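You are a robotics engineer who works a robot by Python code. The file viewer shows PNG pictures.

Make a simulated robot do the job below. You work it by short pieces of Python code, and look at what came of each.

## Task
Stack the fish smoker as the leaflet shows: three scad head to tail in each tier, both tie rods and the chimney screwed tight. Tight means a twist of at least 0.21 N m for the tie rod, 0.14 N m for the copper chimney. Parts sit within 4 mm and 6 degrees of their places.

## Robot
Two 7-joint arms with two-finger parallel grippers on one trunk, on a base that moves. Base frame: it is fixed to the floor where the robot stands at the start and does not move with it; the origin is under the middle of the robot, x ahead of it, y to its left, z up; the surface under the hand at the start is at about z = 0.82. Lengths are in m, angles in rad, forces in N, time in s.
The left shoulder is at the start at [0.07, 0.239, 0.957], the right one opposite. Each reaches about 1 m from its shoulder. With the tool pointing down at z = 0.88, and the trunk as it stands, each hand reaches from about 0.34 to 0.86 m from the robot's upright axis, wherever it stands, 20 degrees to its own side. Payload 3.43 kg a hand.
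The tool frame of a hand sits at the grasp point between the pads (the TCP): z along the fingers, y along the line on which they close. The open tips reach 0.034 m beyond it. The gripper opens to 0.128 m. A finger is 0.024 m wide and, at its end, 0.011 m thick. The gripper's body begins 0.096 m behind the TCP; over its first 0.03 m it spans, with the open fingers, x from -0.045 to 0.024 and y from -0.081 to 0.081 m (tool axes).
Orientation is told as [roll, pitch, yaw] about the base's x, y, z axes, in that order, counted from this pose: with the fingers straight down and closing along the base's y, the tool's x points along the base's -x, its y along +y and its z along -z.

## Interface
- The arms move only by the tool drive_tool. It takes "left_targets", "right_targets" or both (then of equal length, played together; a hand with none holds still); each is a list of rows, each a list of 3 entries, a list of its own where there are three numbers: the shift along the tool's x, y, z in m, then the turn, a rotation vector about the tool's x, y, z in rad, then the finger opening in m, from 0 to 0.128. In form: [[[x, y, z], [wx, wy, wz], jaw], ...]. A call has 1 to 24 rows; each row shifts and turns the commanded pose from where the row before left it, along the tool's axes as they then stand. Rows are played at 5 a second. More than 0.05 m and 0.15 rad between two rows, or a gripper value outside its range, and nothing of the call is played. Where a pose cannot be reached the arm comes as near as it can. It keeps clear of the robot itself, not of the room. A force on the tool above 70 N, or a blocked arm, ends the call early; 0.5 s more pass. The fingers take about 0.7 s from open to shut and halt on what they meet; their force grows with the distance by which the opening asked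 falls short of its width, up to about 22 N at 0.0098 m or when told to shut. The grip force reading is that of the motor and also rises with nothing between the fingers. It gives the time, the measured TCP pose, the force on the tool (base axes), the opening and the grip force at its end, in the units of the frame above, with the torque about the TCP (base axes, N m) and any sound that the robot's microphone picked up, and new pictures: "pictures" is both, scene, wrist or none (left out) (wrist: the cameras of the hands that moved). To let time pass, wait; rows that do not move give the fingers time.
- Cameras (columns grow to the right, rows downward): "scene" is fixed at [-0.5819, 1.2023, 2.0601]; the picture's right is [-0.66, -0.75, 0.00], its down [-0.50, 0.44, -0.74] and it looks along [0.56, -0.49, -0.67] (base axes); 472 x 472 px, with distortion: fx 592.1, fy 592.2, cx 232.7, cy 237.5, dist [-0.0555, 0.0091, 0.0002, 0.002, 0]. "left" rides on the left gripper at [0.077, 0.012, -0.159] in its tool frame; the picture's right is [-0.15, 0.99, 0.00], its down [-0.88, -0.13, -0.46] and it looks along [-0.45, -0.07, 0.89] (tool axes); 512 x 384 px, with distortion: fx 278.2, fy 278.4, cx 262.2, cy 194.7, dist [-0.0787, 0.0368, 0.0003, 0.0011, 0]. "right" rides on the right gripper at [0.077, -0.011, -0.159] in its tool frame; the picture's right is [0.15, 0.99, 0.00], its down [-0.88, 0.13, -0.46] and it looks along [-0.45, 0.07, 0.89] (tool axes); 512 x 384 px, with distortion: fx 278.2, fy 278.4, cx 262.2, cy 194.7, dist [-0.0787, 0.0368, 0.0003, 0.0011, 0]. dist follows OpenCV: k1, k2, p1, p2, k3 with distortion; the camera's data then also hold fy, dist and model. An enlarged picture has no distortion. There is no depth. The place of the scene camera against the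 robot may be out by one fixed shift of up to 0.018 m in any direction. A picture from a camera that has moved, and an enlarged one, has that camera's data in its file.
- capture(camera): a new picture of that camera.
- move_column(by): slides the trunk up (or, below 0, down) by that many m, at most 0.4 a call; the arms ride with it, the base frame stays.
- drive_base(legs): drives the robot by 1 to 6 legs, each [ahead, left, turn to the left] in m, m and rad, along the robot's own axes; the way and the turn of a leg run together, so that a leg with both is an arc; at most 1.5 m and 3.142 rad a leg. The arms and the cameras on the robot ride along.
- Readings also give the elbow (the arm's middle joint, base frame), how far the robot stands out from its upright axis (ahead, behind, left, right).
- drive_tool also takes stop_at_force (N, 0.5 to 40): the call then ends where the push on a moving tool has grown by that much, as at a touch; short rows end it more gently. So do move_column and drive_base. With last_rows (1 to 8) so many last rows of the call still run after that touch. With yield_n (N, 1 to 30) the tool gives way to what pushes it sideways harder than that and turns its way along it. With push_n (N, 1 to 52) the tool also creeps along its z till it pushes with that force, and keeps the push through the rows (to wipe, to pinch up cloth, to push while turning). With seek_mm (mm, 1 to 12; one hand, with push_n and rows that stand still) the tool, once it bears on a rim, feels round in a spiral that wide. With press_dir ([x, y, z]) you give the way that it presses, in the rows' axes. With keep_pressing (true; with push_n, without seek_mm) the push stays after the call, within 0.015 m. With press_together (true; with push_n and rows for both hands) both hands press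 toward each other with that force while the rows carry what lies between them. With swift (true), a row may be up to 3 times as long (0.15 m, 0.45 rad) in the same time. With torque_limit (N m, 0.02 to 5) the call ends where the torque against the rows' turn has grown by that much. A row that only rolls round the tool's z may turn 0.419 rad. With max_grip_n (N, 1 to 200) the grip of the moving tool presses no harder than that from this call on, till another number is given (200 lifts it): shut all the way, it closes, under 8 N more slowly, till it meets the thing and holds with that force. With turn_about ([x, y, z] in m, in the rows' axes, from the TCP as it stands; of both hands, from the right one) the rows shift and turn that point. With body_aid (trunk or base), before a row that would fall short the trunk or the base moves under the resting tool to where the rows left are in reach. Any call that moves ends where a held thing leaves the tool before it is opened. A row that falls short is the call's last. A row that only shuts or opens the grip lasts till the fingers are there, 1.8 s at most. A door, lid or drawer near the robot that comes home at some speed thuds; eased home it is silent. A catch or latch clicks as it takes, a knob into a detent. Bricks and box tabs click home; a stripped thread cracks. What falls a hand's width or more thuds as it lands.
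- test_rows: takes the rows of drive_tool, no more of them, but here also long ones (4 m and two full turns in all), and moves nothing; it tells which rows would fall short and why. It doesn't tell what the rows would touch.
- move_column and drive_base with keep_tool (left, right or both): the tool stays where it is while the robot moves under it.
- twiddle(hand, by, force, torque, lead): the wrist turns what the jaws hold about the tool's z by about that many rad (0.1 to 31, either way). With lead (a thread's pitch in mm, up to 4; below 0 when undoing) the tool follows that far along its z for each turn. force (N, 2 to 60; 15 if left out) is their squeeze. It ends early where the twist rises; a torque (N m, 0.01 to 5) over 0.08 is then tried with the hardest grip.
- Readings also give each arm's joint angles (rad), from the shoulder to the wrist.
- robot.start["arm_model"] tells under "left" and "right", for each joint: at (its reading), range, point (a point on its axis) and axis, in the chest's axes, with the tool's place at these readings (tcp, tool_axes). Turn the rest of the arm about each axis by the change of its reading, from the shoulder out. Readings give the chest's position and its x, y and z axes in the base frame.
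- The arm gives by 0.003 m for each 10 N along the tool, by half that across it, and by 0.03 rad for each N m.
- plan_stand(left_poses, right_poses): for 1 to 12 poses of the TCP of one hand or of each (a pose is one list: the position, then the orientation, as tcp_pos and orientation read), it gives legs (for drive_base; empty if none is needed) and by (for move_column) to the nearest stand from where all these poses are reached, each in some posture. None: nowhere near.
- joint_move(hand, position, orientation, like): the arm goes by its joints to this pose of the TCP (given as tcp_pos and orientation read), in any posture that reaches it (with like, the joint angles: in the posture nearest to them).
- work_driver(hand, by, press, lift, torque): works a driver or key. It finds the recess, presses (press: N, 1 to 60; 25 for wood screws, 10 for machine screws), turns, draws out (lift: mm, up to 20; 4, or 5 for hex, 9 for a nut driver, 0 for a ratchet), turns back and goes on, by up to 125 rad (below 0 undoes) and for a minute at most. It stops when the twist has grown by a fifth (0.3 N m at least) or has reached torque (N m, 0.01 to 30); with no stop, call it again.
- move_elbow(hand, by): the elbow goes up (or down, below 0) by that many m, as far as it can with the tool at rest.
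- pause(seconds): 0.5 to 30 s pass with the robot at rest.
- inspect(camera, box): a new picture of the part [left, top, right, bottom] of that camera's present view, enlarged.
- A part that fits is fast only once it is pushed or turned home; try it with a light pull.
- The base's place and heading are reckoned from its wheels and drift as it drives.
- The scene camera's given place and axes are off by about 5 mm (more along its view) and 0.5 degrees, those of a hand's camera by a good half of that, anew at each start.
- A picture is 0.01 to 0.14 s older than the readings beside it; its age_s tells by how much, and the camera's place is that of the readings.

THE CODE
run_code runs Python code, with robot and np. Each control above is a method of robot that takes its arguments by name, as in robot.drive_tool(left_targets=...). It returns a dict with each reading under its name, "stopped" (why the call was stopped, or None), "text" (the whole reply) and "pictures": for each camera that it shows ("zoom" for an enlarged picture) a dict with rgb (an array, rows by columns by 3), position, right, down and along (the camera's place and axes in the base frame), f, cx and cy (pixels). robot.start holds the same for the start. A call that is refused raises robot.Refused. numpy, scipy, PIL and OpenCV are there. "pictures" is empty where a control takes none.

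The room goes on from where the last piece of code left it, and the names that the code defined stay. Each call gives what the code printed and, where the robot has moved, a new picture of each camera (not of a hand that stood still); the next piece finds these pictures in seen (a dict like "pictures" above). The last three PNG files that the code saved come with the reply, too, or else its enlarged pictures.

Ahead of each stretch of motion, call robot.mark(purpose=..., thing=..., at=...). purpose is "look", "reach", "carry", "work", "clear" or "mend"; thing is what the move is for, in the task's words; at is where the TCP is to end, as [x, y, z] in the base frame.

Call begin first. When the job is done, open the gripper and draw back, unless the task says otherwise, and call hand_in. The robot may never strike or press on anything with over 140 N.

Request:
begin()

```text
The code runs in /workdir/runs/start0.
time_s: 0.0
left_tcp_pos: [0.383, 0.564, 1.0954]
left_orientation: [0.0, 0.002, 0.003]
left_contact_force: [0.1, 0.3, 0.3]
left_torque: [-0.03, 0.03, 0.01]
left_width: 0.1283
left_finger_force: 0.0
left_joint angles: [0.152, 2.208, 0.194, 1.597, 2.241, -1.859, 0.143]
left_elbow: [0.0608, 0.5796, 1.2202]
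right_tcp_pos: [0.6647, 0.0838, 1.0838]
right_orientation: [-0.001, 0.003, 0.002]
right_contact_force: [-0.2, 0.5, -0.2]
right_torque: [0.02, 0.04, -0.02]
right_width: 0.1279
right_finger_force: 0.1
right_joint angles: [2.124, -0.279, -1.571, 0.346, -1.225, 2.009, -2.438]
right_elbow: [0.413, -0.0902, 1.1682]
trunk travel left (down, up): [-0.437, 0.503]
robot x, y, heading: [0.0015, -0.0005, -0.004]
stands out: [0.723, 0.299, 0.66, 0.311]
chest position: [0.0029, 0.0024, 0.9568]
chest axes: [[1.0, 0.0, -0.0032], [0.0, 1.0, -0.0025], [0.0032, 0.0025, 1.0]]
at 0 s; pictures: scene, right, left
```

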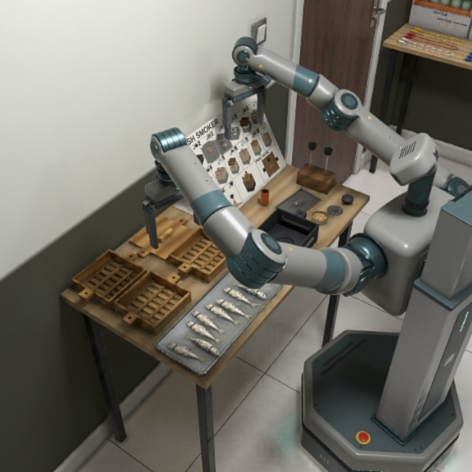

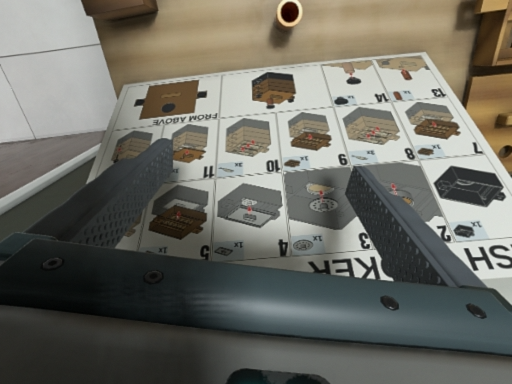

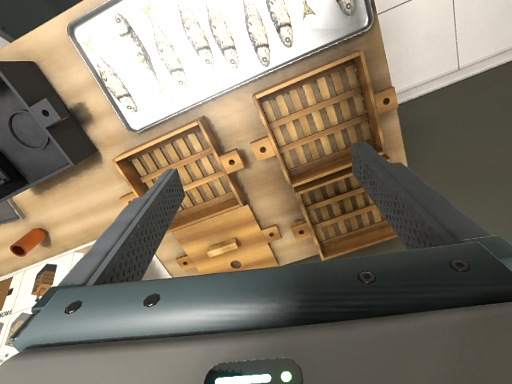

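```python
from PIL import Image
import cv2, json
print(robot.start.keys())
print(robot.start['arm_model'])
for k,v in robot.start['pictures'].items():
    print(k,{a:b for a,b in v.items() if a!='rgb'})
def save(rgb,name,scale=1):
    im=Image.fromarray(rgb)
    if scale!=1: im=im.resize((int(im.width*scale),int(im.height*scale)),Image.LANCZOS)
    im.save(name)
r=robot.inspect(camera='scene',box=[160,85,300,225]); save(r['pictures']['zoom']['rgb'],'a.png')
print({a:b for a,b in r['pictures']['zoom'].items() if a!='rgb'}, r['pictures']['zoom']['rgb'].shape)
r=robot.inspect(camera='scene',box=[240,130,370,260]); save(r['pictures']['zoom']['rgb'],'b.png')
r=robot.inspect(camera='scene',box=[55,190,285,400]); save(r['pictures']['zoom']['rgb'],'c.png')
```

```text
dict_keys(['stopped', 'text', 'time_s', 'left_tcp_pos', 'left_orientation', 'left_contact_force', 'left_torque', 'left_width', 'left_finger_force', 'left_joint angles', 'left_elbow', 'right_tcp_pos', 'right_orientation', 'right_contact_force', 'right_torque', 'right_width', 'right_finger_force', 'right_joint angles', 'right_elbow', 'trunk travel left (down, up)', 'robot x, y, heading', 'stands out', 'chest position', 'chest axes', 'pictures', 'arm_model'])
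{'left': {'at': [0.15202, 2.20854, 0.19338, 1.59733, 2.2403, -1.85843, 0.14242], 'range': [[-1.15192, 2.96706], [-0.40143, 2.56563], [-2.56563, 2.56563], [0.03491, 2.51327], [-2.86234, 2.86234], [-2.00713, 2.00713], [-3.00197, 3.00197]], 'point': [[0.0669, 0.1609, 0.001], [0.0669, 0.237, 0.0012], [0.0551, 0.3401, 0.077], [0.0584, 0.5768, 0.264], [0.1583, 0.5882, 0.3146], [0.3752, 0.557, 0.3805], [0.3755, 0.5572, 0.3255]], 'axis': [[0.0, -1.0, -0.0025], [0.988, -0.0004, 0.1546], [0.092, -0.8019, -0.5903], [0.3117, 0.5862, -0.7478], [-0.9478, 0.1364, -0.2882], [-0.1409, -0.99, -0.0049], [-0.0054, -0.0042, 1.0]], 'slides': [False, False, False, False, False, False, False], 'tcp': [0.3765, 0.5579, 0.1445], 'tool_axes': [[-1.0, -0.001, -0.0054], [-0.001, 1.0, 0.0042], [0.0054, 0.0042, -1.0]]}, 'right': {'at': [2.12424, -0.2789, -1.57045, 0.3461, -1.22452, 2.00887, -2.4377], 'range': [[-1.15192, 2.96706], [-0.40143, 2.56563], [-2.56563, 2.56563], [0.03491, 2.51327], [-2.86234, 2.86234], [-2.00713, 2.00713], [-3.00197, 3.00197]], 'point': [[0.0669, -0.1657, 0.0002], [0.0669, -0.2419, 0.0], [0.1718, -0.2066, 0.0653], [0.409, -0.0931, 0.2132], [0.4994, -0.0566, 0.2695], [0.6569, 0.077, 0.3679], [0.6572, 0.0772, 0.3129]], 'axis': [[0.0, -1.0, -0.0025], [0.5283, 0.0022, -0.849], [0.8162, 0.2741, 0.5086], [-0.5282, -0.0025, 0.8491], [0.6885, 0.5841, 0.43], [-0.6468, 0.7627, -0.0004], [0.0052, 0.0038, -1.0]], 'slides': [False, False, False, False, False, False, False], 'tcp': [0.6582, 0.0779, 0.1319], 'tool_axes': [[-1.0, 0.0005, -0.0052], [0.0005, 1.0, 0.0038], [0.0052, 0.0038, -1.0]]}}
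scene {'position': array([-0.5819,  1.2023,  2.0601]), 'right': array([-0.6597, -0.7515,  0.    ]), 'down': array([-0.5016,  0.4403, -0.7447]), 'along': array([ 0.5596, -0.4913, -0.6675]), 'f': 592.1, 'cx': 232.7, 'cy': 237.5, 'fy': 592.2, 'dist': array([-0.0555,  0.0091,  0.0002,  0.002 ,  0.    ]), 'model': 'radial', 'age_s': 0.064}
right {'position': array([0.5881, 0.0714, 1.2428]), 'right': array([-0.1454,  0.9894, -0.0016]), 'down': array([0.8811, 0.1301, 0.4547]), 'along': array([ 0.4501,  0.0648, -0.8907]), 'f': 278.2, 'cx': 262.2, 'cy': 194.7, 'fy': 278.4, 'dist': array([-0.0787,  0.0368,  0.0003,  0.0011,  0.    ]), 'model': 'radial', 'age_s': 0.02}
left {'position': array([0.3063, 0.5742, 1.2546]), 'right': array([ 0.1449,  0.9895, -0.0019]), 'down': array([ 0.8817, -0.1282,  0.454 ]), 'along': array([ 0.4489, -0.0674, -0.891 ]), 'f': 278.2, 'cx': 262.2, 'cy': 194.7, 'fy': 278.4, 'dist': array([-0.0787,  0.0368,  0.0003,  0.0011,  0.    ]), 'model': 'radial', 'age_s': 0.025}
{'position': array([-0.5819,  1.2023,  2.0601]), 'right': array([-0.6597, -0.7515,  0.    ]), 'down': array([-0.5016,  0.4403, -0.7447]), 'along': array([ 0.5596, -0.4913, -0.6675]), 'f': 1985.3, 'cx': 245.4, 'cy': 513.8, 'age_s': 0.064} (472, 472, 3)
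at 0 s; pictures: a.png, b.png, c.png
```

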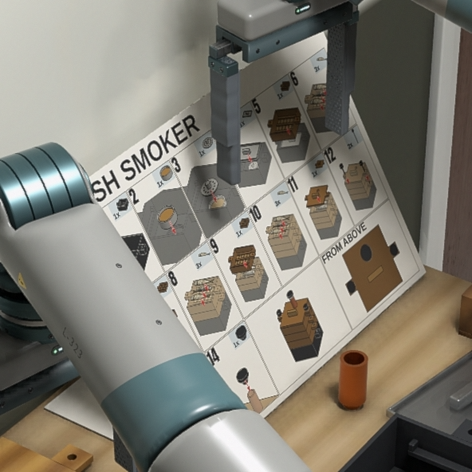

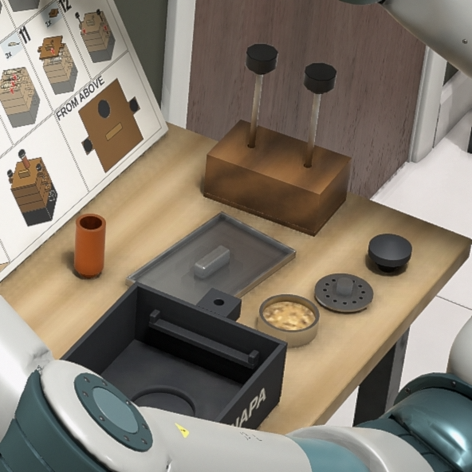

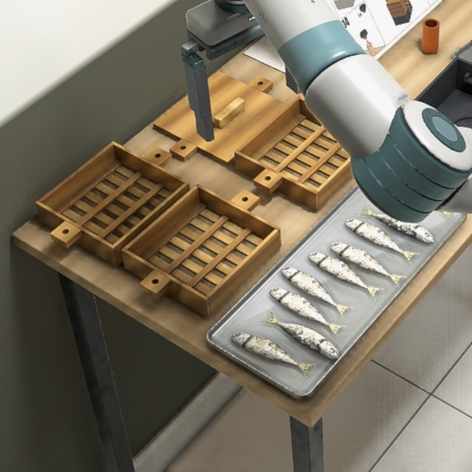

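```python
def zoom(cam,box,name,rot=0,scale=1):
    r=robot.inspect(camera=cam,box=box); p=r['pictures']['zoom']
    a=p['rgb']
    if rot: a=np.ascontiguousarray(np.rot90(a,rot))
    save(a,name,scale); return p
p=zoom('right',[340,130,512,259],'a.png',2,2)
p=zoom('right',[220,150,380,270],'b.png',2,2)
p=zoom('right',[100,150,260,270],'c.png',2,2)
```

```text
at 0 s; pictures: a.png, b.png, c.png
```

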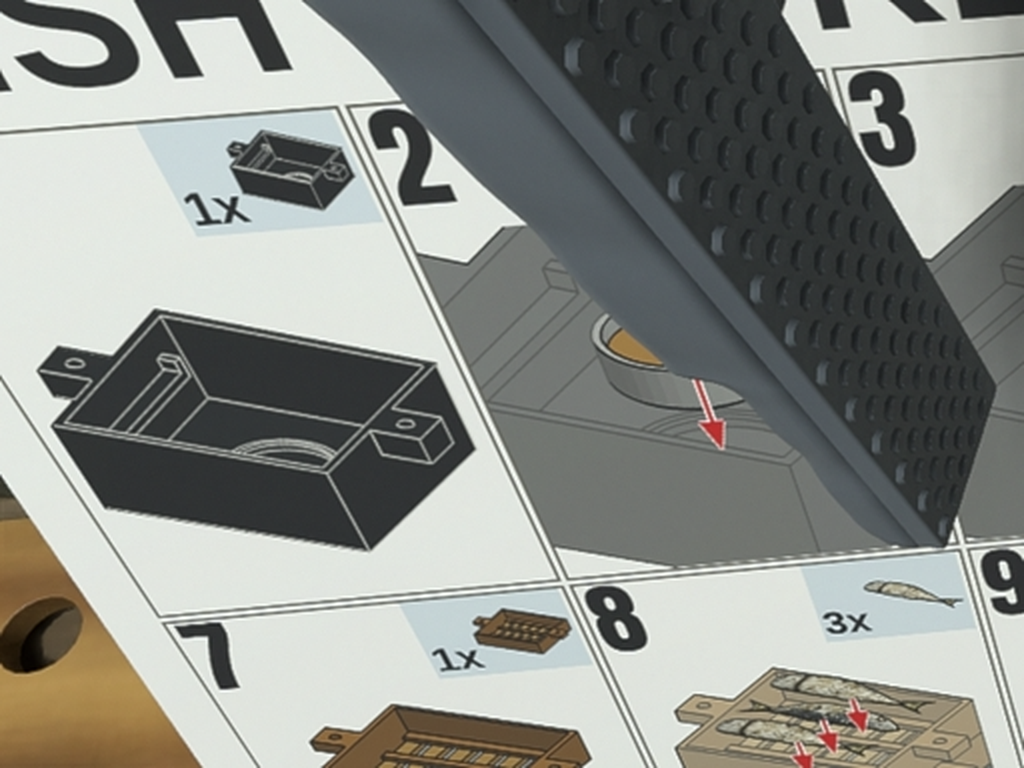

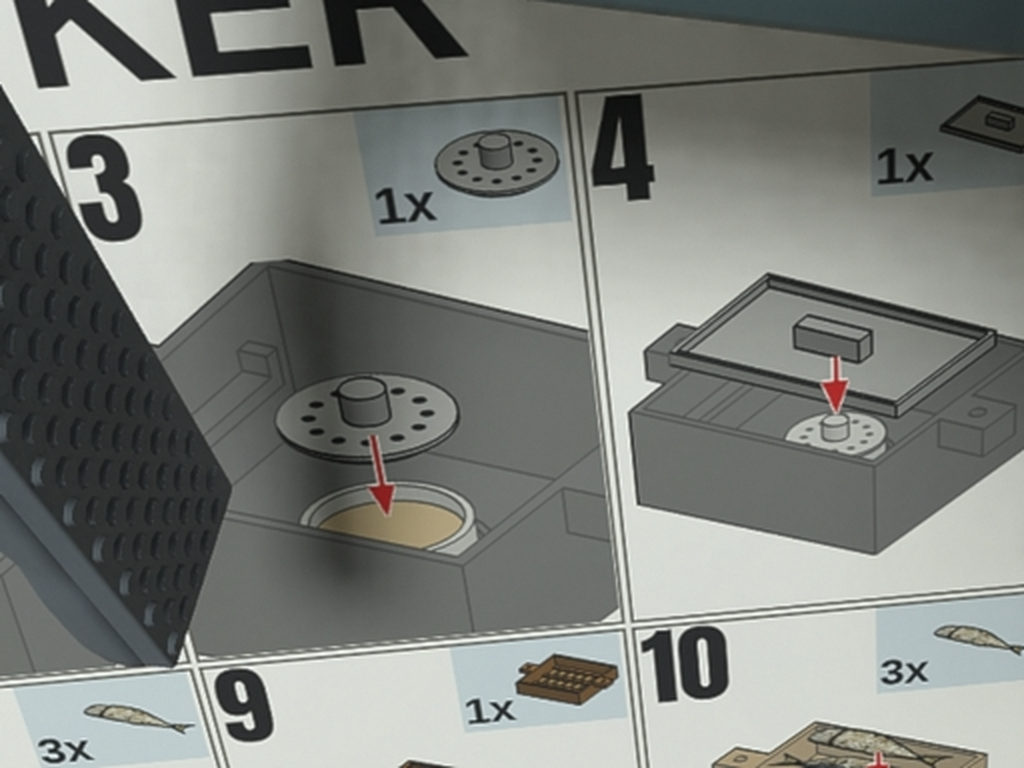

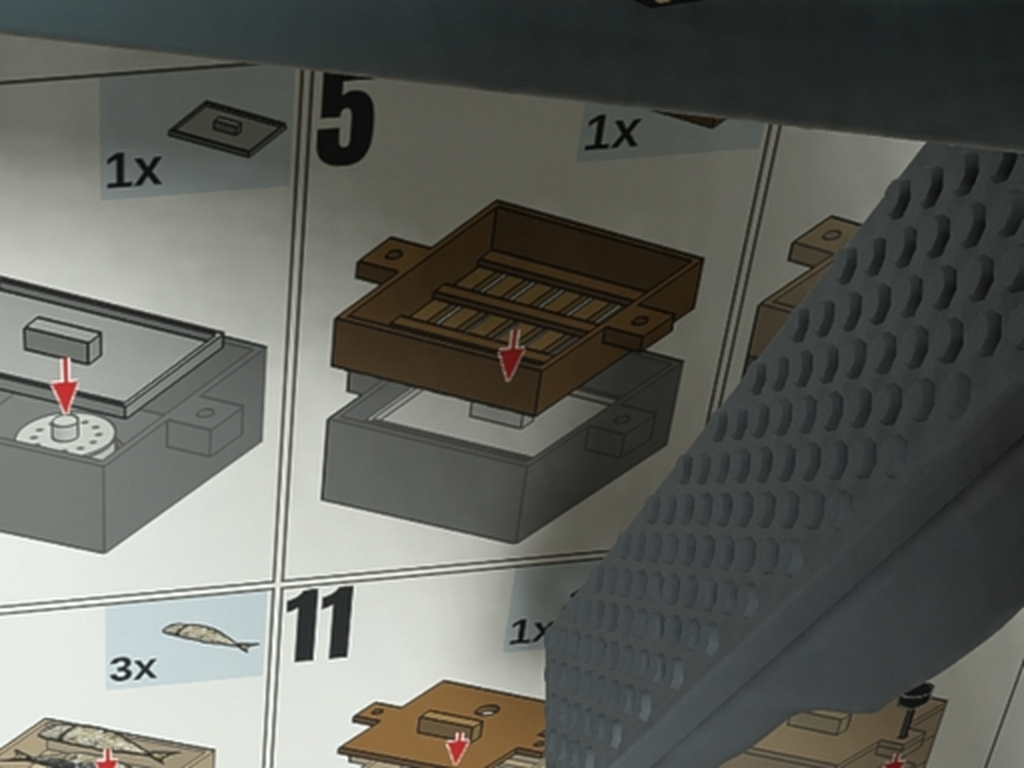

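```python
p=zoom('right',[320,45,480,165],'a.png',2,2)
p=zoom('right',[210,55,370,175],'b.png',2,2)
p=zoom('right',[90,65,250,185],'c.png',2,2)
```

```text
at 0 s; pictures: a.png, b.png, c.png
```

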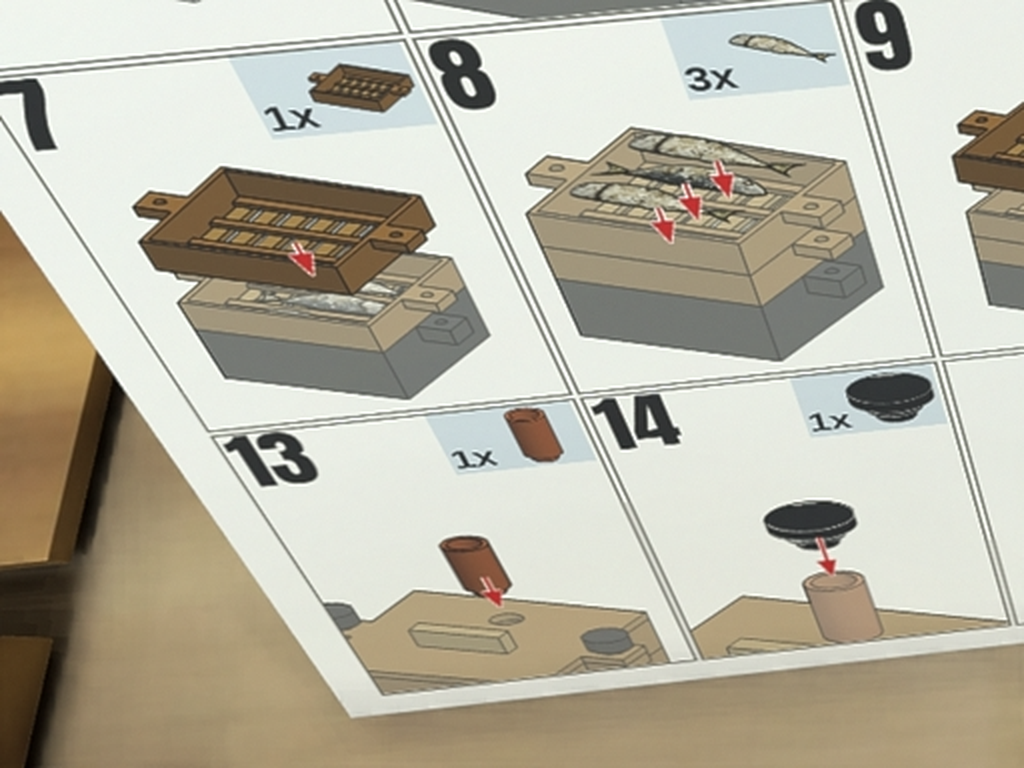

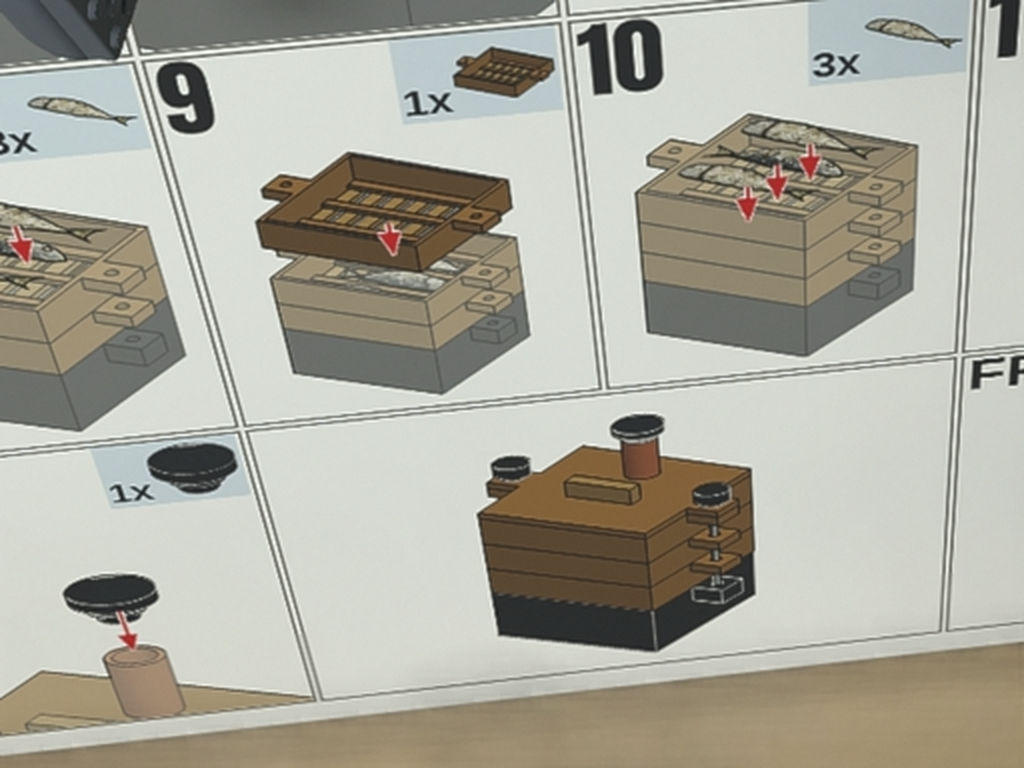

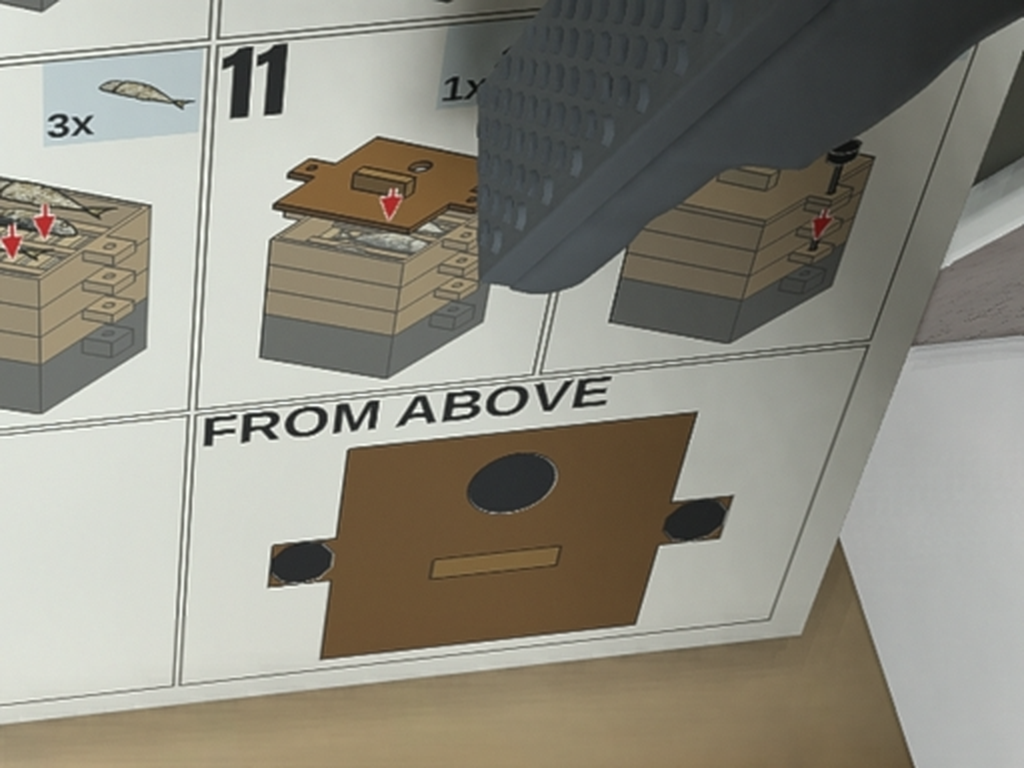

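```python
p=zoom('right',[335,100,405,155],'a.png',2,2)
p=zoom('right',[215,110,285,165],'b.png',2,2)
r=robot.inspect(camera='scene',box=[225,85,285,145]); save(r['pictures']['zoom']['rgb'],'c.png',2)
```

```text
at 0 s; pictures: a.png, b.png, c.png
```

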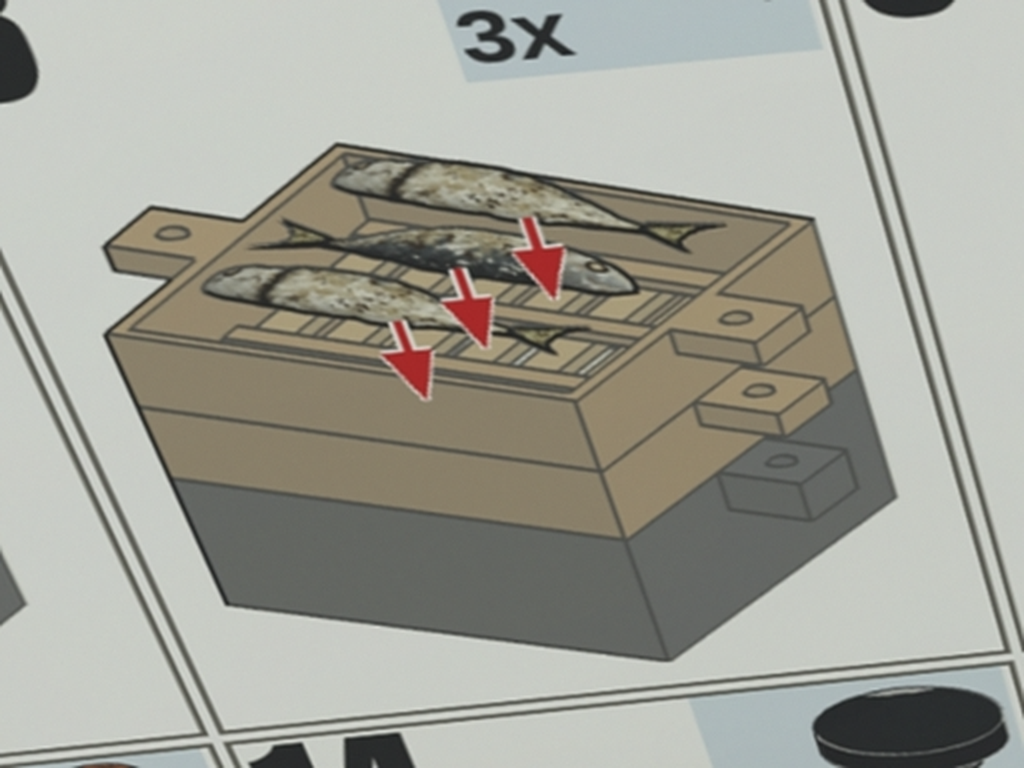

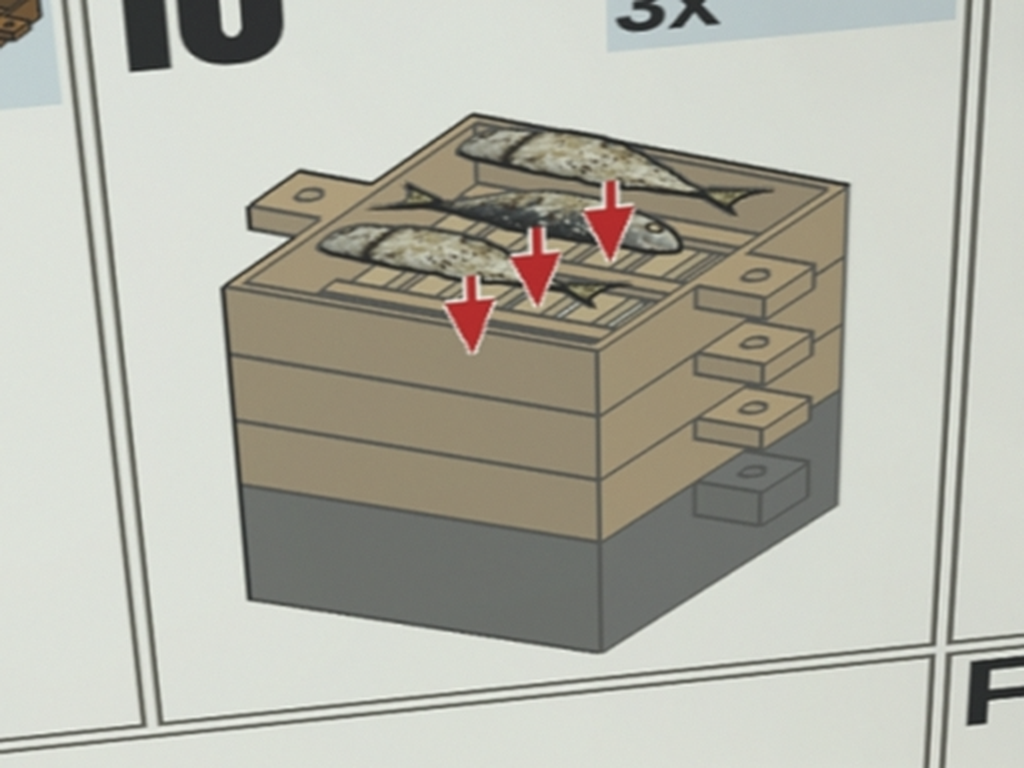

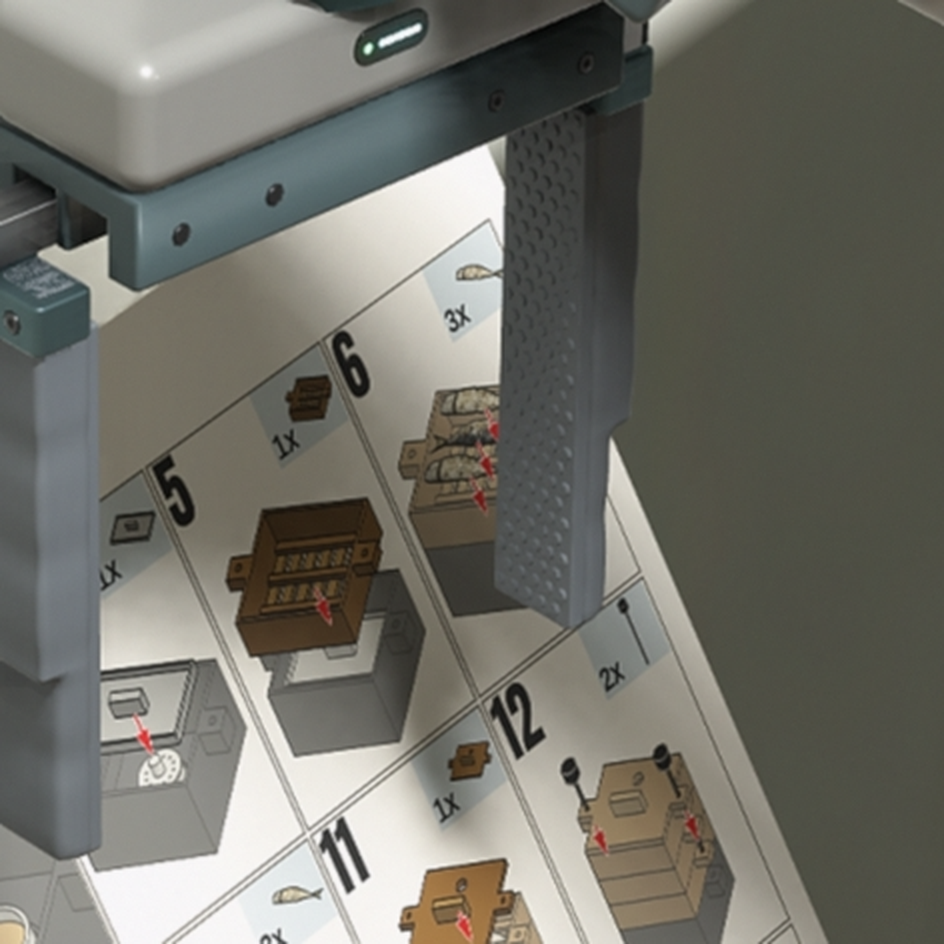

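```python
p=zoom('left',[240,40,410,270],'a.png',2,2)
p=zoom('left',[100,100,300,280],'b.png',2,2)
p=zoom('left',[0,40,130,270],'c.png',2,2)
```

```text
at 0 s; pictures: a.png, b.png, c.png
```

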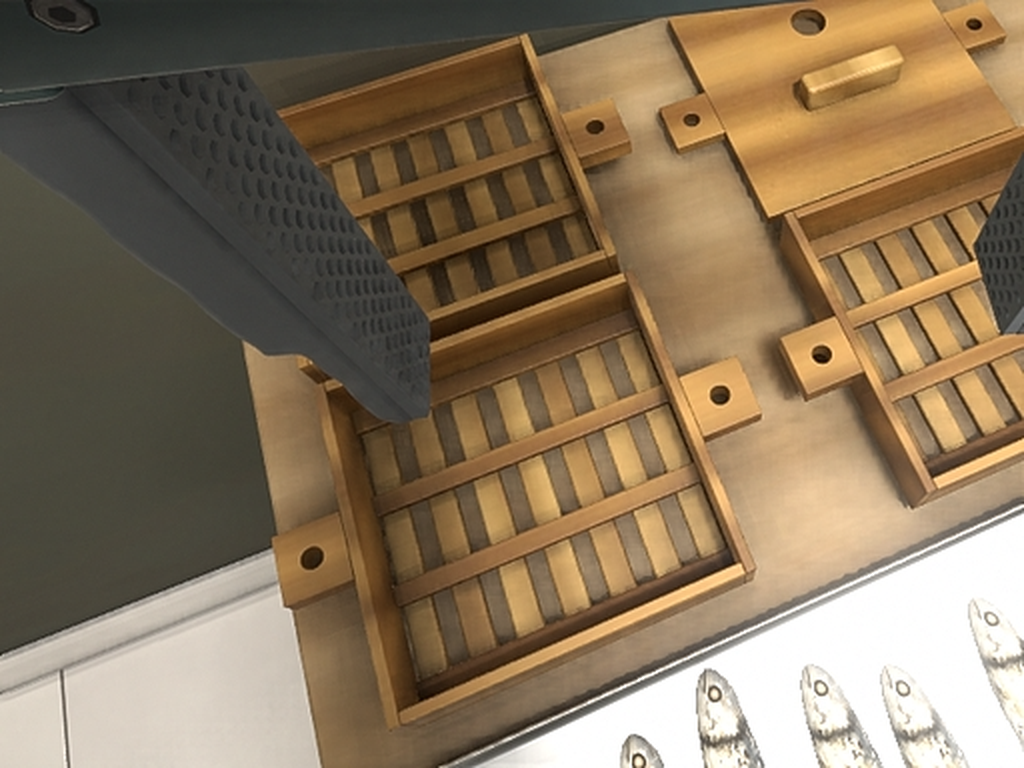

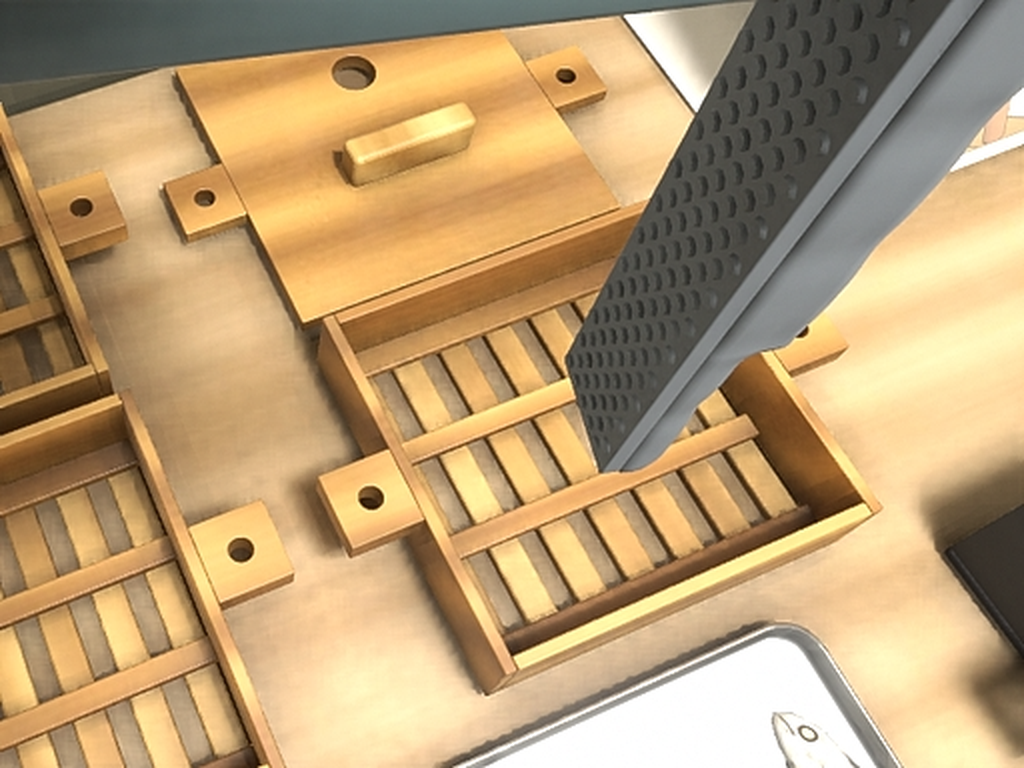

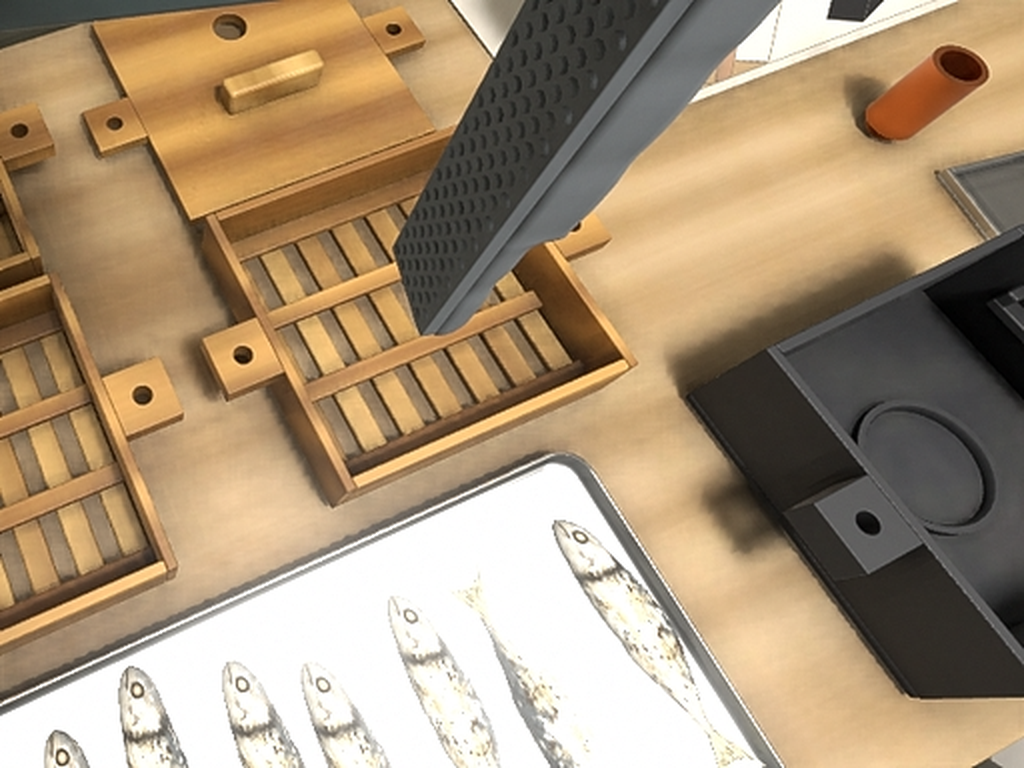

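```python
from scipy.spatial.transform import Rotation as Rot
from scipy.optimize import least_squares
def Kd(c):
    K=np.array([[c['f'],0,c['cx']],[0,c.get('fy',c['f']),c['cy']],[0,0,1.]])
    d=np.array(c.get('dist',np.zeros(5)),float)
    return K,d
def Rc(c): return np.array([c['right'],c['down'],c['along']],float)
def proj(P,c):
    P=np.atleast_2d(np.array(P,float)); X=(P-np.array(c['position']))@Rc(c).T
    K,d=Kd(c); x=X[:,0]/X[:,2]; y=X[:,1]/X[:,2]; r2=x*x+y*y
    k=1+d[0]*r2+d[1]*r2**2+d[4]*r2**3
    xd=x*k+2*d[2]*x*y+d[3]*(r2+2*x*x); yd=y*k+d[2]*(r2+2*y*y)+2*d[3]*x*y
    return np.c_[K[0,0]*xd+K[0,2],K[1,1]*yd+K[1,2]]
def ray(uv,c):
    K,d=Kd(c); n=cv2.undistortPoints(np.array([[uv]],float),K,d)[0,0]
    v=Rc(c).T@np.array([n[0],n[1],1.]); return v/np.linalg.norm(v)
def onz(uv,c,z):
    v=ray(uv,c); o=np.array(c['position']); return o+v*(z-o[2])/v[2]
def tri(obs):
    A=np.zeros((3,3)); b=np.zeros(3)
    for uv,c in obs:
        v=ray(uv,c); M=np.eye(3)-np.outer(v,v); A+=M; b+=M@np.array(c['position'])
    p=np.linalg.solve(A,b)
    return p,[float(np.linalg.norm(np.cross(p-np.array(c['position']),ray(uv,c)))) for uv,c in obs]
def ortho(c,z,xr,yr,res=0.001,grid=0.05,name=None):
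    # picture: up = +x, left = +y
    xs=np.arange(xr[1],xr[0],-res); ys=np.arange(yr[1],yr[0],-res)
    X,Y=np.meshgrid(xs,ys,indexing='ij')
    uv=proj(np.c_[X.ravel(),Y.ravel(),np.full(X.size,z)],c).astype(np.float32)
    im=cv2.remap(c['rgb'],uv[:,0].reshape(X.shape),uv[:,1].reshape(X.shape),cv2.INTER_CUBIC)
    raw=im.copy()
    if grid:
        ov=im.copy()
        for x in np.arange(np.ceil(xr[0]/grid)*grid,xr[1],grid):
            r=int(round((xr[1]-x)/res)); cv2.line(ov,(0,r),(im.shape[1],r),(0,255,255),1); cv2.putText(im,'%.3f'%x,(2,r-2),0,0.4,(255,0,0),1); cv2.putText(ov,'%.3f'%x,(2,r-2),0,0.4,(255,0,0),1)
        for y in np.arange(np.ceil(yr[0]/grid)*grid,yr[1],grid):
            r=int(round((yr[1]-y)/res)); cv2.line(ov,(r,0),(r,im.shape[0]),(0,255,255),1); cv2.putText(im,'%.2f'%y,(r+2,12),0,0.4,(255,0,0),1); cv2.putText(ov,'%.2f'%y,(r+2,12),0,0.4,(255,0,0),1)
        im=cv2.addWeighted(im,0.7,ov,0.3,0)
    if name: save(im,name)
    return raw
S0=robot.start['pictures']
ortho(S0['scene'],0.82,(0.15,0.9),(-0.4,0.9),0.00125,0.1,'a.png')
ortho(S0['left'],0.82,(0.15,0.9),(-0.1,0.9),0.001,0.1,'b.png')
ortho(S0['right'],0.82,(0.3,0.9),(-0.4,0.6),0.001,0.1,'c.png');
```

```text
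at 0 s; pictures: a.png, b.png, c.png
```

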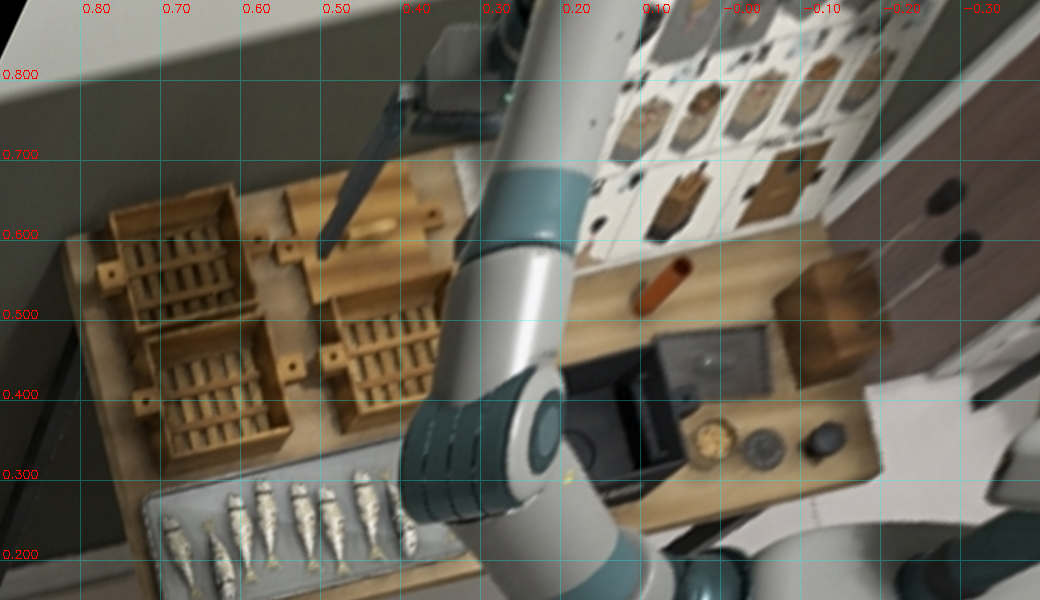

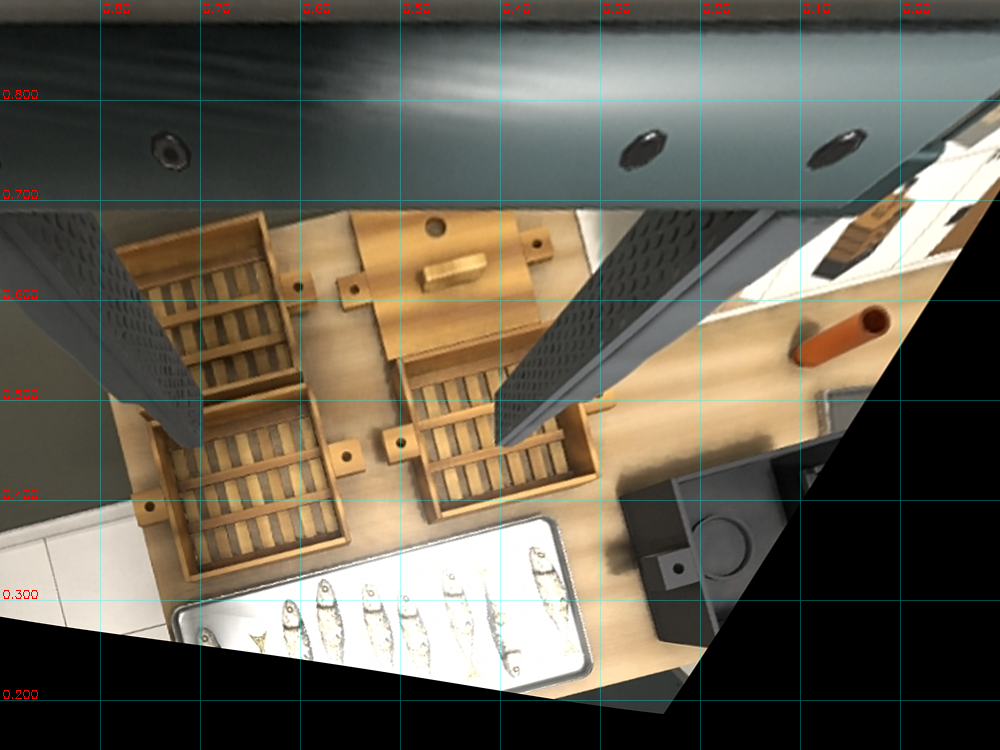

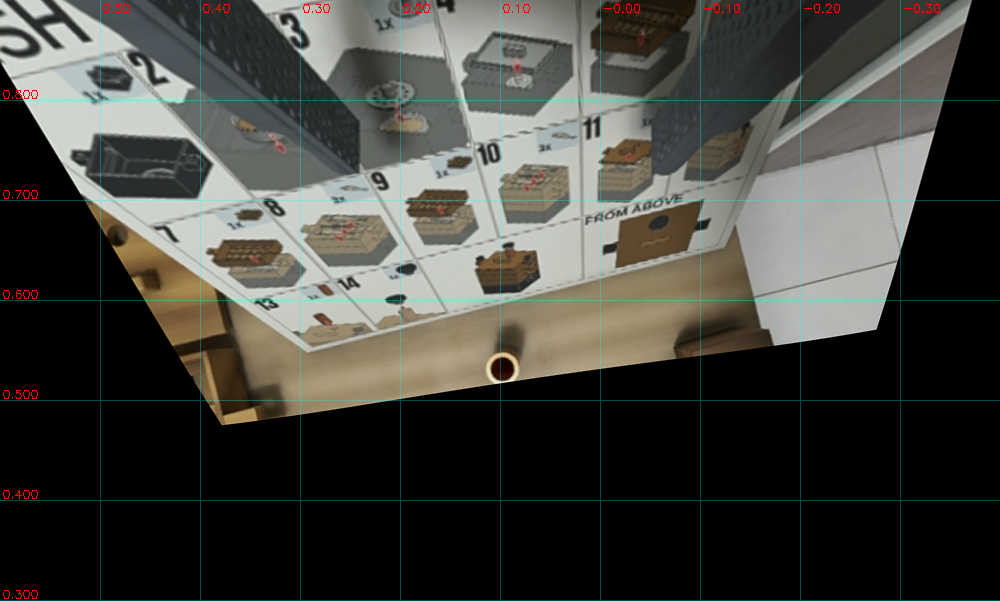

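```python
R0=np.diag([-1.,1,-1])
def Rori(o): return Rot.from_euler('xyz',o).as_matrix()@R0
def oriR(R): return Rot.from_matrix(R@R0).as_euler('xyz')
AM=robot.start['arm_model']
def fk(hand,q,full=False):
    m=AM[hand]; R=np.eye(3); t=np.zeros(3); pts=[]; axs=[]
    for i in range(7):
        a=np.array(m['axis'][i]); a=a/np.linalg.norm(a); p=np.array(m['point'][i])
        pts.append(R@p+t); axs.append(R@a)
        Ri=Rot.from_rotvec(a*(q[i]-m['at'][i])).as_matrix()
        t=t+R@(p-Ri@p); R=R@Ri
    P=R@np.array(m['tcp'])+t; T=R@np.array(m['tool_axes']).T
    return (P,T,np.array(pts),np.array(axs)) if full else (P,T)
def ik(hand,P,T,chest,q0,w=0.0,cyaw=0):
    rg=np.array(AM[hand]['range']); Rz=Rot.from_euler('z',cyaw).as_matrix()
    Pc=Rz.T@(np.array(P)-chest); Tc=Rz.T@T
    mid=rg.mean(1); half=(rg[:,1]-rg[:,0])/2
    def f(q):
        p,t=fk(hand,q)
        return np.r_[(p-Pc)*10,Rot.from_matrix(t@Tc.T).as_rotvec()*3,w*((q-mid)/half)**3,0.002*(q-q0)]
    s=least_squares(f,np.clip(q0,rg[:,0]+1e-3,rg[:,1]-1e-3),bounds=(rg[:,0],rg[:,1]))
    return s.x,np.linalg.norm(s.fun[:6])
for h in ['left','right']:
    P,T,pts,axs=fk(h,np.zeros(7),True); print(h,P.round(3)); print(pts.round(3)); print(axs.round(2)); print(T.round(2))
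    for e in [2.0,2.3,2.51]:
        q=np.zeros(7); q[3]=e; P,T,pts,axs=fk(h,q,True); print(e,np.linalg.norm(pts[5]-pts[1]))
th=np.radians(13)
qL=np.array(robot.start['left_joint angles']); qR=np.array(robot.start['right_joint angles'])
for dz in [0.1,0.2,0.3,0.4]:
    ch=np.array([0.003,0.002,0.957+dz]); print('dz',dz)
    for h,P,yw in [('left',(0.36,0.16,0.93),th),('left',(0.36,0.16,1.08),th),('left',(0.36,0.16,0.93),th-np.pi/2),('left',(0.36,0.16,0.93),th+np.pi/2),('left',(0.22,0.68,0.86),th),('left',(0.27,0.35,0.86),th),('left',(0.58,0.68,0.87),th),('right',(0.35,0.0,0.86),th),('right',(0.36,0.16,0.86),th),('right',(0.34,0.25,1.2),th),('right',(0.38,0.07,1.2),th)]:
        q,e=ik(h,P,Rori([0,0,yw]),ch,qL if h=='left' else qL*np.array([1,1,-1,1,-1,1,-1]),0.05)
        print(h,P,round(yw,2),q.round(2),round(e,3),(fk(h,q,True)[2][3]+ch).round(2))
```

```text
left [ 0.07  0.24 -1.  ]
[[ 0.067  0.161  0.001]
 [ 0.067  0.237  0.001]
 [ 0.067  0.237 -0.127]
 [ 0.101  0.238 -0.427]
 [ 0.069  0.238 -0.535]
 [ 0.069  0.239 -0.764]
 [ 0.07   0.239 -0.819]]
[[ 0. -1. -0.]
 [ 1. -0.  0.]
 [-0. -0.  1.]
 [-0. -1. -0.]
 [-0. -0.  1.]
 [-0. -1. -0.]
 [-0. -0.  1.]]
[[-1.  0.  0.]
 [ 0.  1.  0.]
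 [-0.  0. -1.]]
2.0 0.47471941327272776
2.3 0.381546697813755
2.51 0.31225185093095975
right [ 0.07  -0.239 -1.001]
[[ 0.067 -0.166  0.   ]
 [ 0.067 -0.242  0.   ]
 [ 0.067 -0.241 -0.128]
 [ 0.101 -0.241 -0.428]
 [ 0.068 -0.24  -0.536]
 [ 0.069 -0.24  -0.765]
 [ 0.069 -0.24  -0.82 ]]
[[ 0. -1. -0.]
 [-1.  0. -0.]
 [ 0.  0. -1.]
 [-0. -1. -0.]
 [ 0.  0. -1.]
 [-0. -1. -0.]
 [ 0.  0. -1.]]
[[-1.  0.  0.]
 [ 0.  1.  0.]
 [-0.  0. -1.]]
2.0 0.4744544747809754
2.3 0.3812579589551171
2.51 0.31195385526349345
dz 0.1
left (0.36, 0.16, 0.93) 0.23 [-0.81  2.5   1.08  2.49  1.98 -1.13  1.83] 0.002 [0.34 0.47 1.3 ]
left (0.36, 0.16, 1.08) 0.23 [-0.58  2.46  1.23  2.25  2.37 -1.4   1.59] 0.001 [0.27 0.48 1.35]
left (0.36, 0.16, 0.93) -1.34 [-0.82  2.5   1.09  2.49  1.98 -1.14  0.26] 0.002 [0.34 0.47 1.3 ]
left (0.36, 0.16, 0.93) 1.8 [-0.53  2.57  0.71  2.44  2.2  -0.88  3.  ] 0.356 [0.28 0.45 1.37]
left (0.22, 0.68, 0.86) 0.23 [ 0.95  2.16 -1.23  2.02  1.79 -1.26  0.11] 0.0 [-0.1   0.61  1.19]
left (0.27, 0.35, 0.86) 0.23 [-0.25  1.88  0.22  2.51  1.85 -1.31  1.19] 0.628 [0.13 0.64 1.19]
left (0.58, 0.68, 0.87) 0.23 [-0.85  2.1   0.41  1.17  2.11 -1.28  0.07] 0.001 [0.26 0.6  1.19]
right (0.35, 0.0, 0.86) 0.23 [-1.15  2.57  1.3   2.47 -1.39  1.09 -1.54] 1.019 [ 0.42 -0.45  1.2 ]
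right (0.36, 0.16, 0.86) 0.23 [-1.15  2.57  1.32  2.41 -1.39  0.9  -1.59] 2.289 [ 0.42 -0.45  1.2 ]
right (0.34, 0.25, 1.2) 0.23 [-0.16  2.57  1.    2.31 -2.86 -0.63  0.5 ] 3.527 [ 0.15 -0.45  1.42]
right (0.38, 0.07, 1.2) 0.23 [-0.05  2.57  0.73  2.27 -2.86 -0.8   0.32] 2.726 [ 0.11 -0.46  1.43]
dz 0.2
left (0.36, 0.16, 0.93) 0.23 [-1.04  2.56  0.96  2.51  1.64 -1.05  2.  ] 0.081 [0.4  0.45 1.33]
left (0.36, 0.16, 1.08) 0.23 [-0.72  2.48  1.14  2.43  2.14 -1.21  1.74] 0.002 [0.31 0.48 1.42]
left (0.36, 0.16, 0.93) -1.34 [-1.04  2.56  0.97  2.51  1.64 -1.05  0.43] 0.08 [0.4  0.45 1.33]
left (0.36, 0.16, 0.93) 1.8 [-0.75  2.57  0.59  2.42  1.98 -0.74  3.  ] 0.678 [0.34 0.46 1.41]
left (0.22, 0.68, 0.86) 0.23 [ 0.78  2.07 -1.4   2.02  1.7  -0.95  0.16] 0.0 [-0.05  0.63  1.29]
left (0.27, 0.35, 0.86) 0.23 [ 0.91  1.45 -1.17  2.51  1.45 -1.48  1.27] 0.586 [0.14 0.66 1.12]
left (0.58, 0.68, 0.87) 0.23 [-1.04  2.12  0.38  1.17  2.17 -1.07  0.04] 0.002 [0.29 0.6  1.25]
right (0.35, 0.0, 0.86) 0.23 [-1.15  2.57  1.01  2.5  -1.64  0.88 -1.52] 1.322 [ 0.42 -0.45  1.29]
right (0.36, 0.16, 0.86) 0.23 [-1.15  2.57  1.1   2.44 -1.57  0.76 -1.56] 2.563 [ 0.42 -0.45  1.3 ]
right (0.34, 0.25, 1.2) 0.23 [-0.28  2.57  0.94  2.46 -2.86 -0.41  0.32] 3.574 [ 0.19 -0.45  1.51]
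right (0.38, 0.07, 1.2) 0.23 [-0.17  2.57  0.65  2.46 -2.86 -0.48  0.09] 2.716 [ 0.16 -0.46  1.52]
dz 0.3
left (0.36, 0.16, 0.93) 0.23 [-1.15  2.57  0.73  2.51  1.28 -0.88  2.11] 0.298 [0.42 0.45 1.39]
left (0.36, 0.16, 1.08) 0.23 [-0.92  2.53  1.03  2.51  1.81 -1.08  1.92] 0.039 [0.37 0.46 1.47]
left (0.36, 0.16, 0.93) -1.34 [-1.15  2.57  0.73  2.51  1.28 -0.88  0.54] 0.298 [0.42 0.45 1.39]
left (0.36, 0.16, 0.93) 1.8 [-1.05  2.57  0.58  2.3   1.79 -0.68  3.  ] 0.928 [0.4  0.46 1.42]
left (0.22, 0.68, 0.86) 0.23 [ 0.36  1.93 -1.34  1.94  1.64 -0.58  0.24] 0.0 [0.03 0.65 1.38]
left (0.27, 0.35, 0.86) 0.23 [ 0.59  1.37 -1.22  2.51  1.02 -1.36  1.39] 0.257 [0.14 0.65 1.17]
left (0.58, 0.68, 0.87) 0.23 [-1.15  2.3   0.01  1.19  2.65 -0.71 -0.19] 0.174 [0.34 0.56 1.35]
right (0.35, 0.0, 0.86) 0.23 [-1.15  2.57  0.75  2.48 -1.86  0.69 -1.5 ] 1.787 [ 0.42 -0.46  1.39]
right (0.36, 0.16, 0.86) 0.23 [-1.15  2.57  0.9   2.45 -1.74  0.63 -1.54] 2.971 [ 0.42 -0.45  1.39]
right (0.34, 0.25, 1.2) 0.23 [-0.63  2.57  0.87  2.51 -2.86 -0.13 -0.04] 3.665 [ 0.3  -0.45  1.55]
right (0.38, 0.07, 1.2) 0.23 [-0.48  2.57  0.57  2.51 -2.86 -0.18 -0.24] 2.708 [ 0.26 -0.46  1.57]
dz 0.4
left (0.36, 0.16, 0.93) 0.23 [-1.15  2.57  0.46  2.45  1.04 -0.64  2.13] 0.91 [0.42 0.46 1.48]
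left (0.36, 0.16, 1.08) 0.23 [-1.15  2.57  0.9   2.51  1.45 -1.02  2.07] 0.088 [0.42 0.45 1.49]
left (0.36, 0.16, 0.93) -1.34 [-1.15  2.57  0.46  2.45  1.04 -0.64  0.56] 0.91 [0.42 0.46 1.48]
left (0.36, 0.16, 0.93) 1.8 [-1.15  2.57  0.44  2.24  1.65 -0.52  3.  ] 1.192 [0.42 0.46 1.48]
left (0.22, 0.68, 0.86) 0.23 [ 0.07  1.74 -1.21  1.79  1.51 -0.43  0.36] 0.0 [0.08 0.67 1.4 ]
left (0.27, 0.35, 0.86) 0.23 [ 0.35  1.26 -1.22  2.4   0.72 -1.29  1.43] 0.001 [0.14 0.64 1.21]
left (0.58, 0.68, 0.87) 0.23 [ 0.92  1.03 -1.16  0.89  1.42 -1.24  0.04] 0.0 [0.27 0.59 1.22]
right (0.35, 0.0, 0.86) 0.23 [-1.15  2.57  0.56  2.45 -2.03  0.54 -1.47] 2.389 [ 0.42 -0.46  1.48]
right (0.36, 0.16, 0.86) 0.23 [-1.15  2.57  0.73  2.44 -1.89  0.52 -1.51] 3.497 [ 0.42 -0.46  1.49]
right (0.34, 0.25, 1.2) 0.23 [-1.15  2.57  1.42  2.41 -1.33  0.86 -1.57] 2.983 [ 0.42 -0.45  1.51]
right (0.38, 0.07, 1.2) 0.23 [-1.15  2.57  1.4   2.37 -1.31  1.09 -1.62] 1.477 [ 0.42 -0.45  1.51]
at 0 s; pictures: none, as the robot has not moved
```

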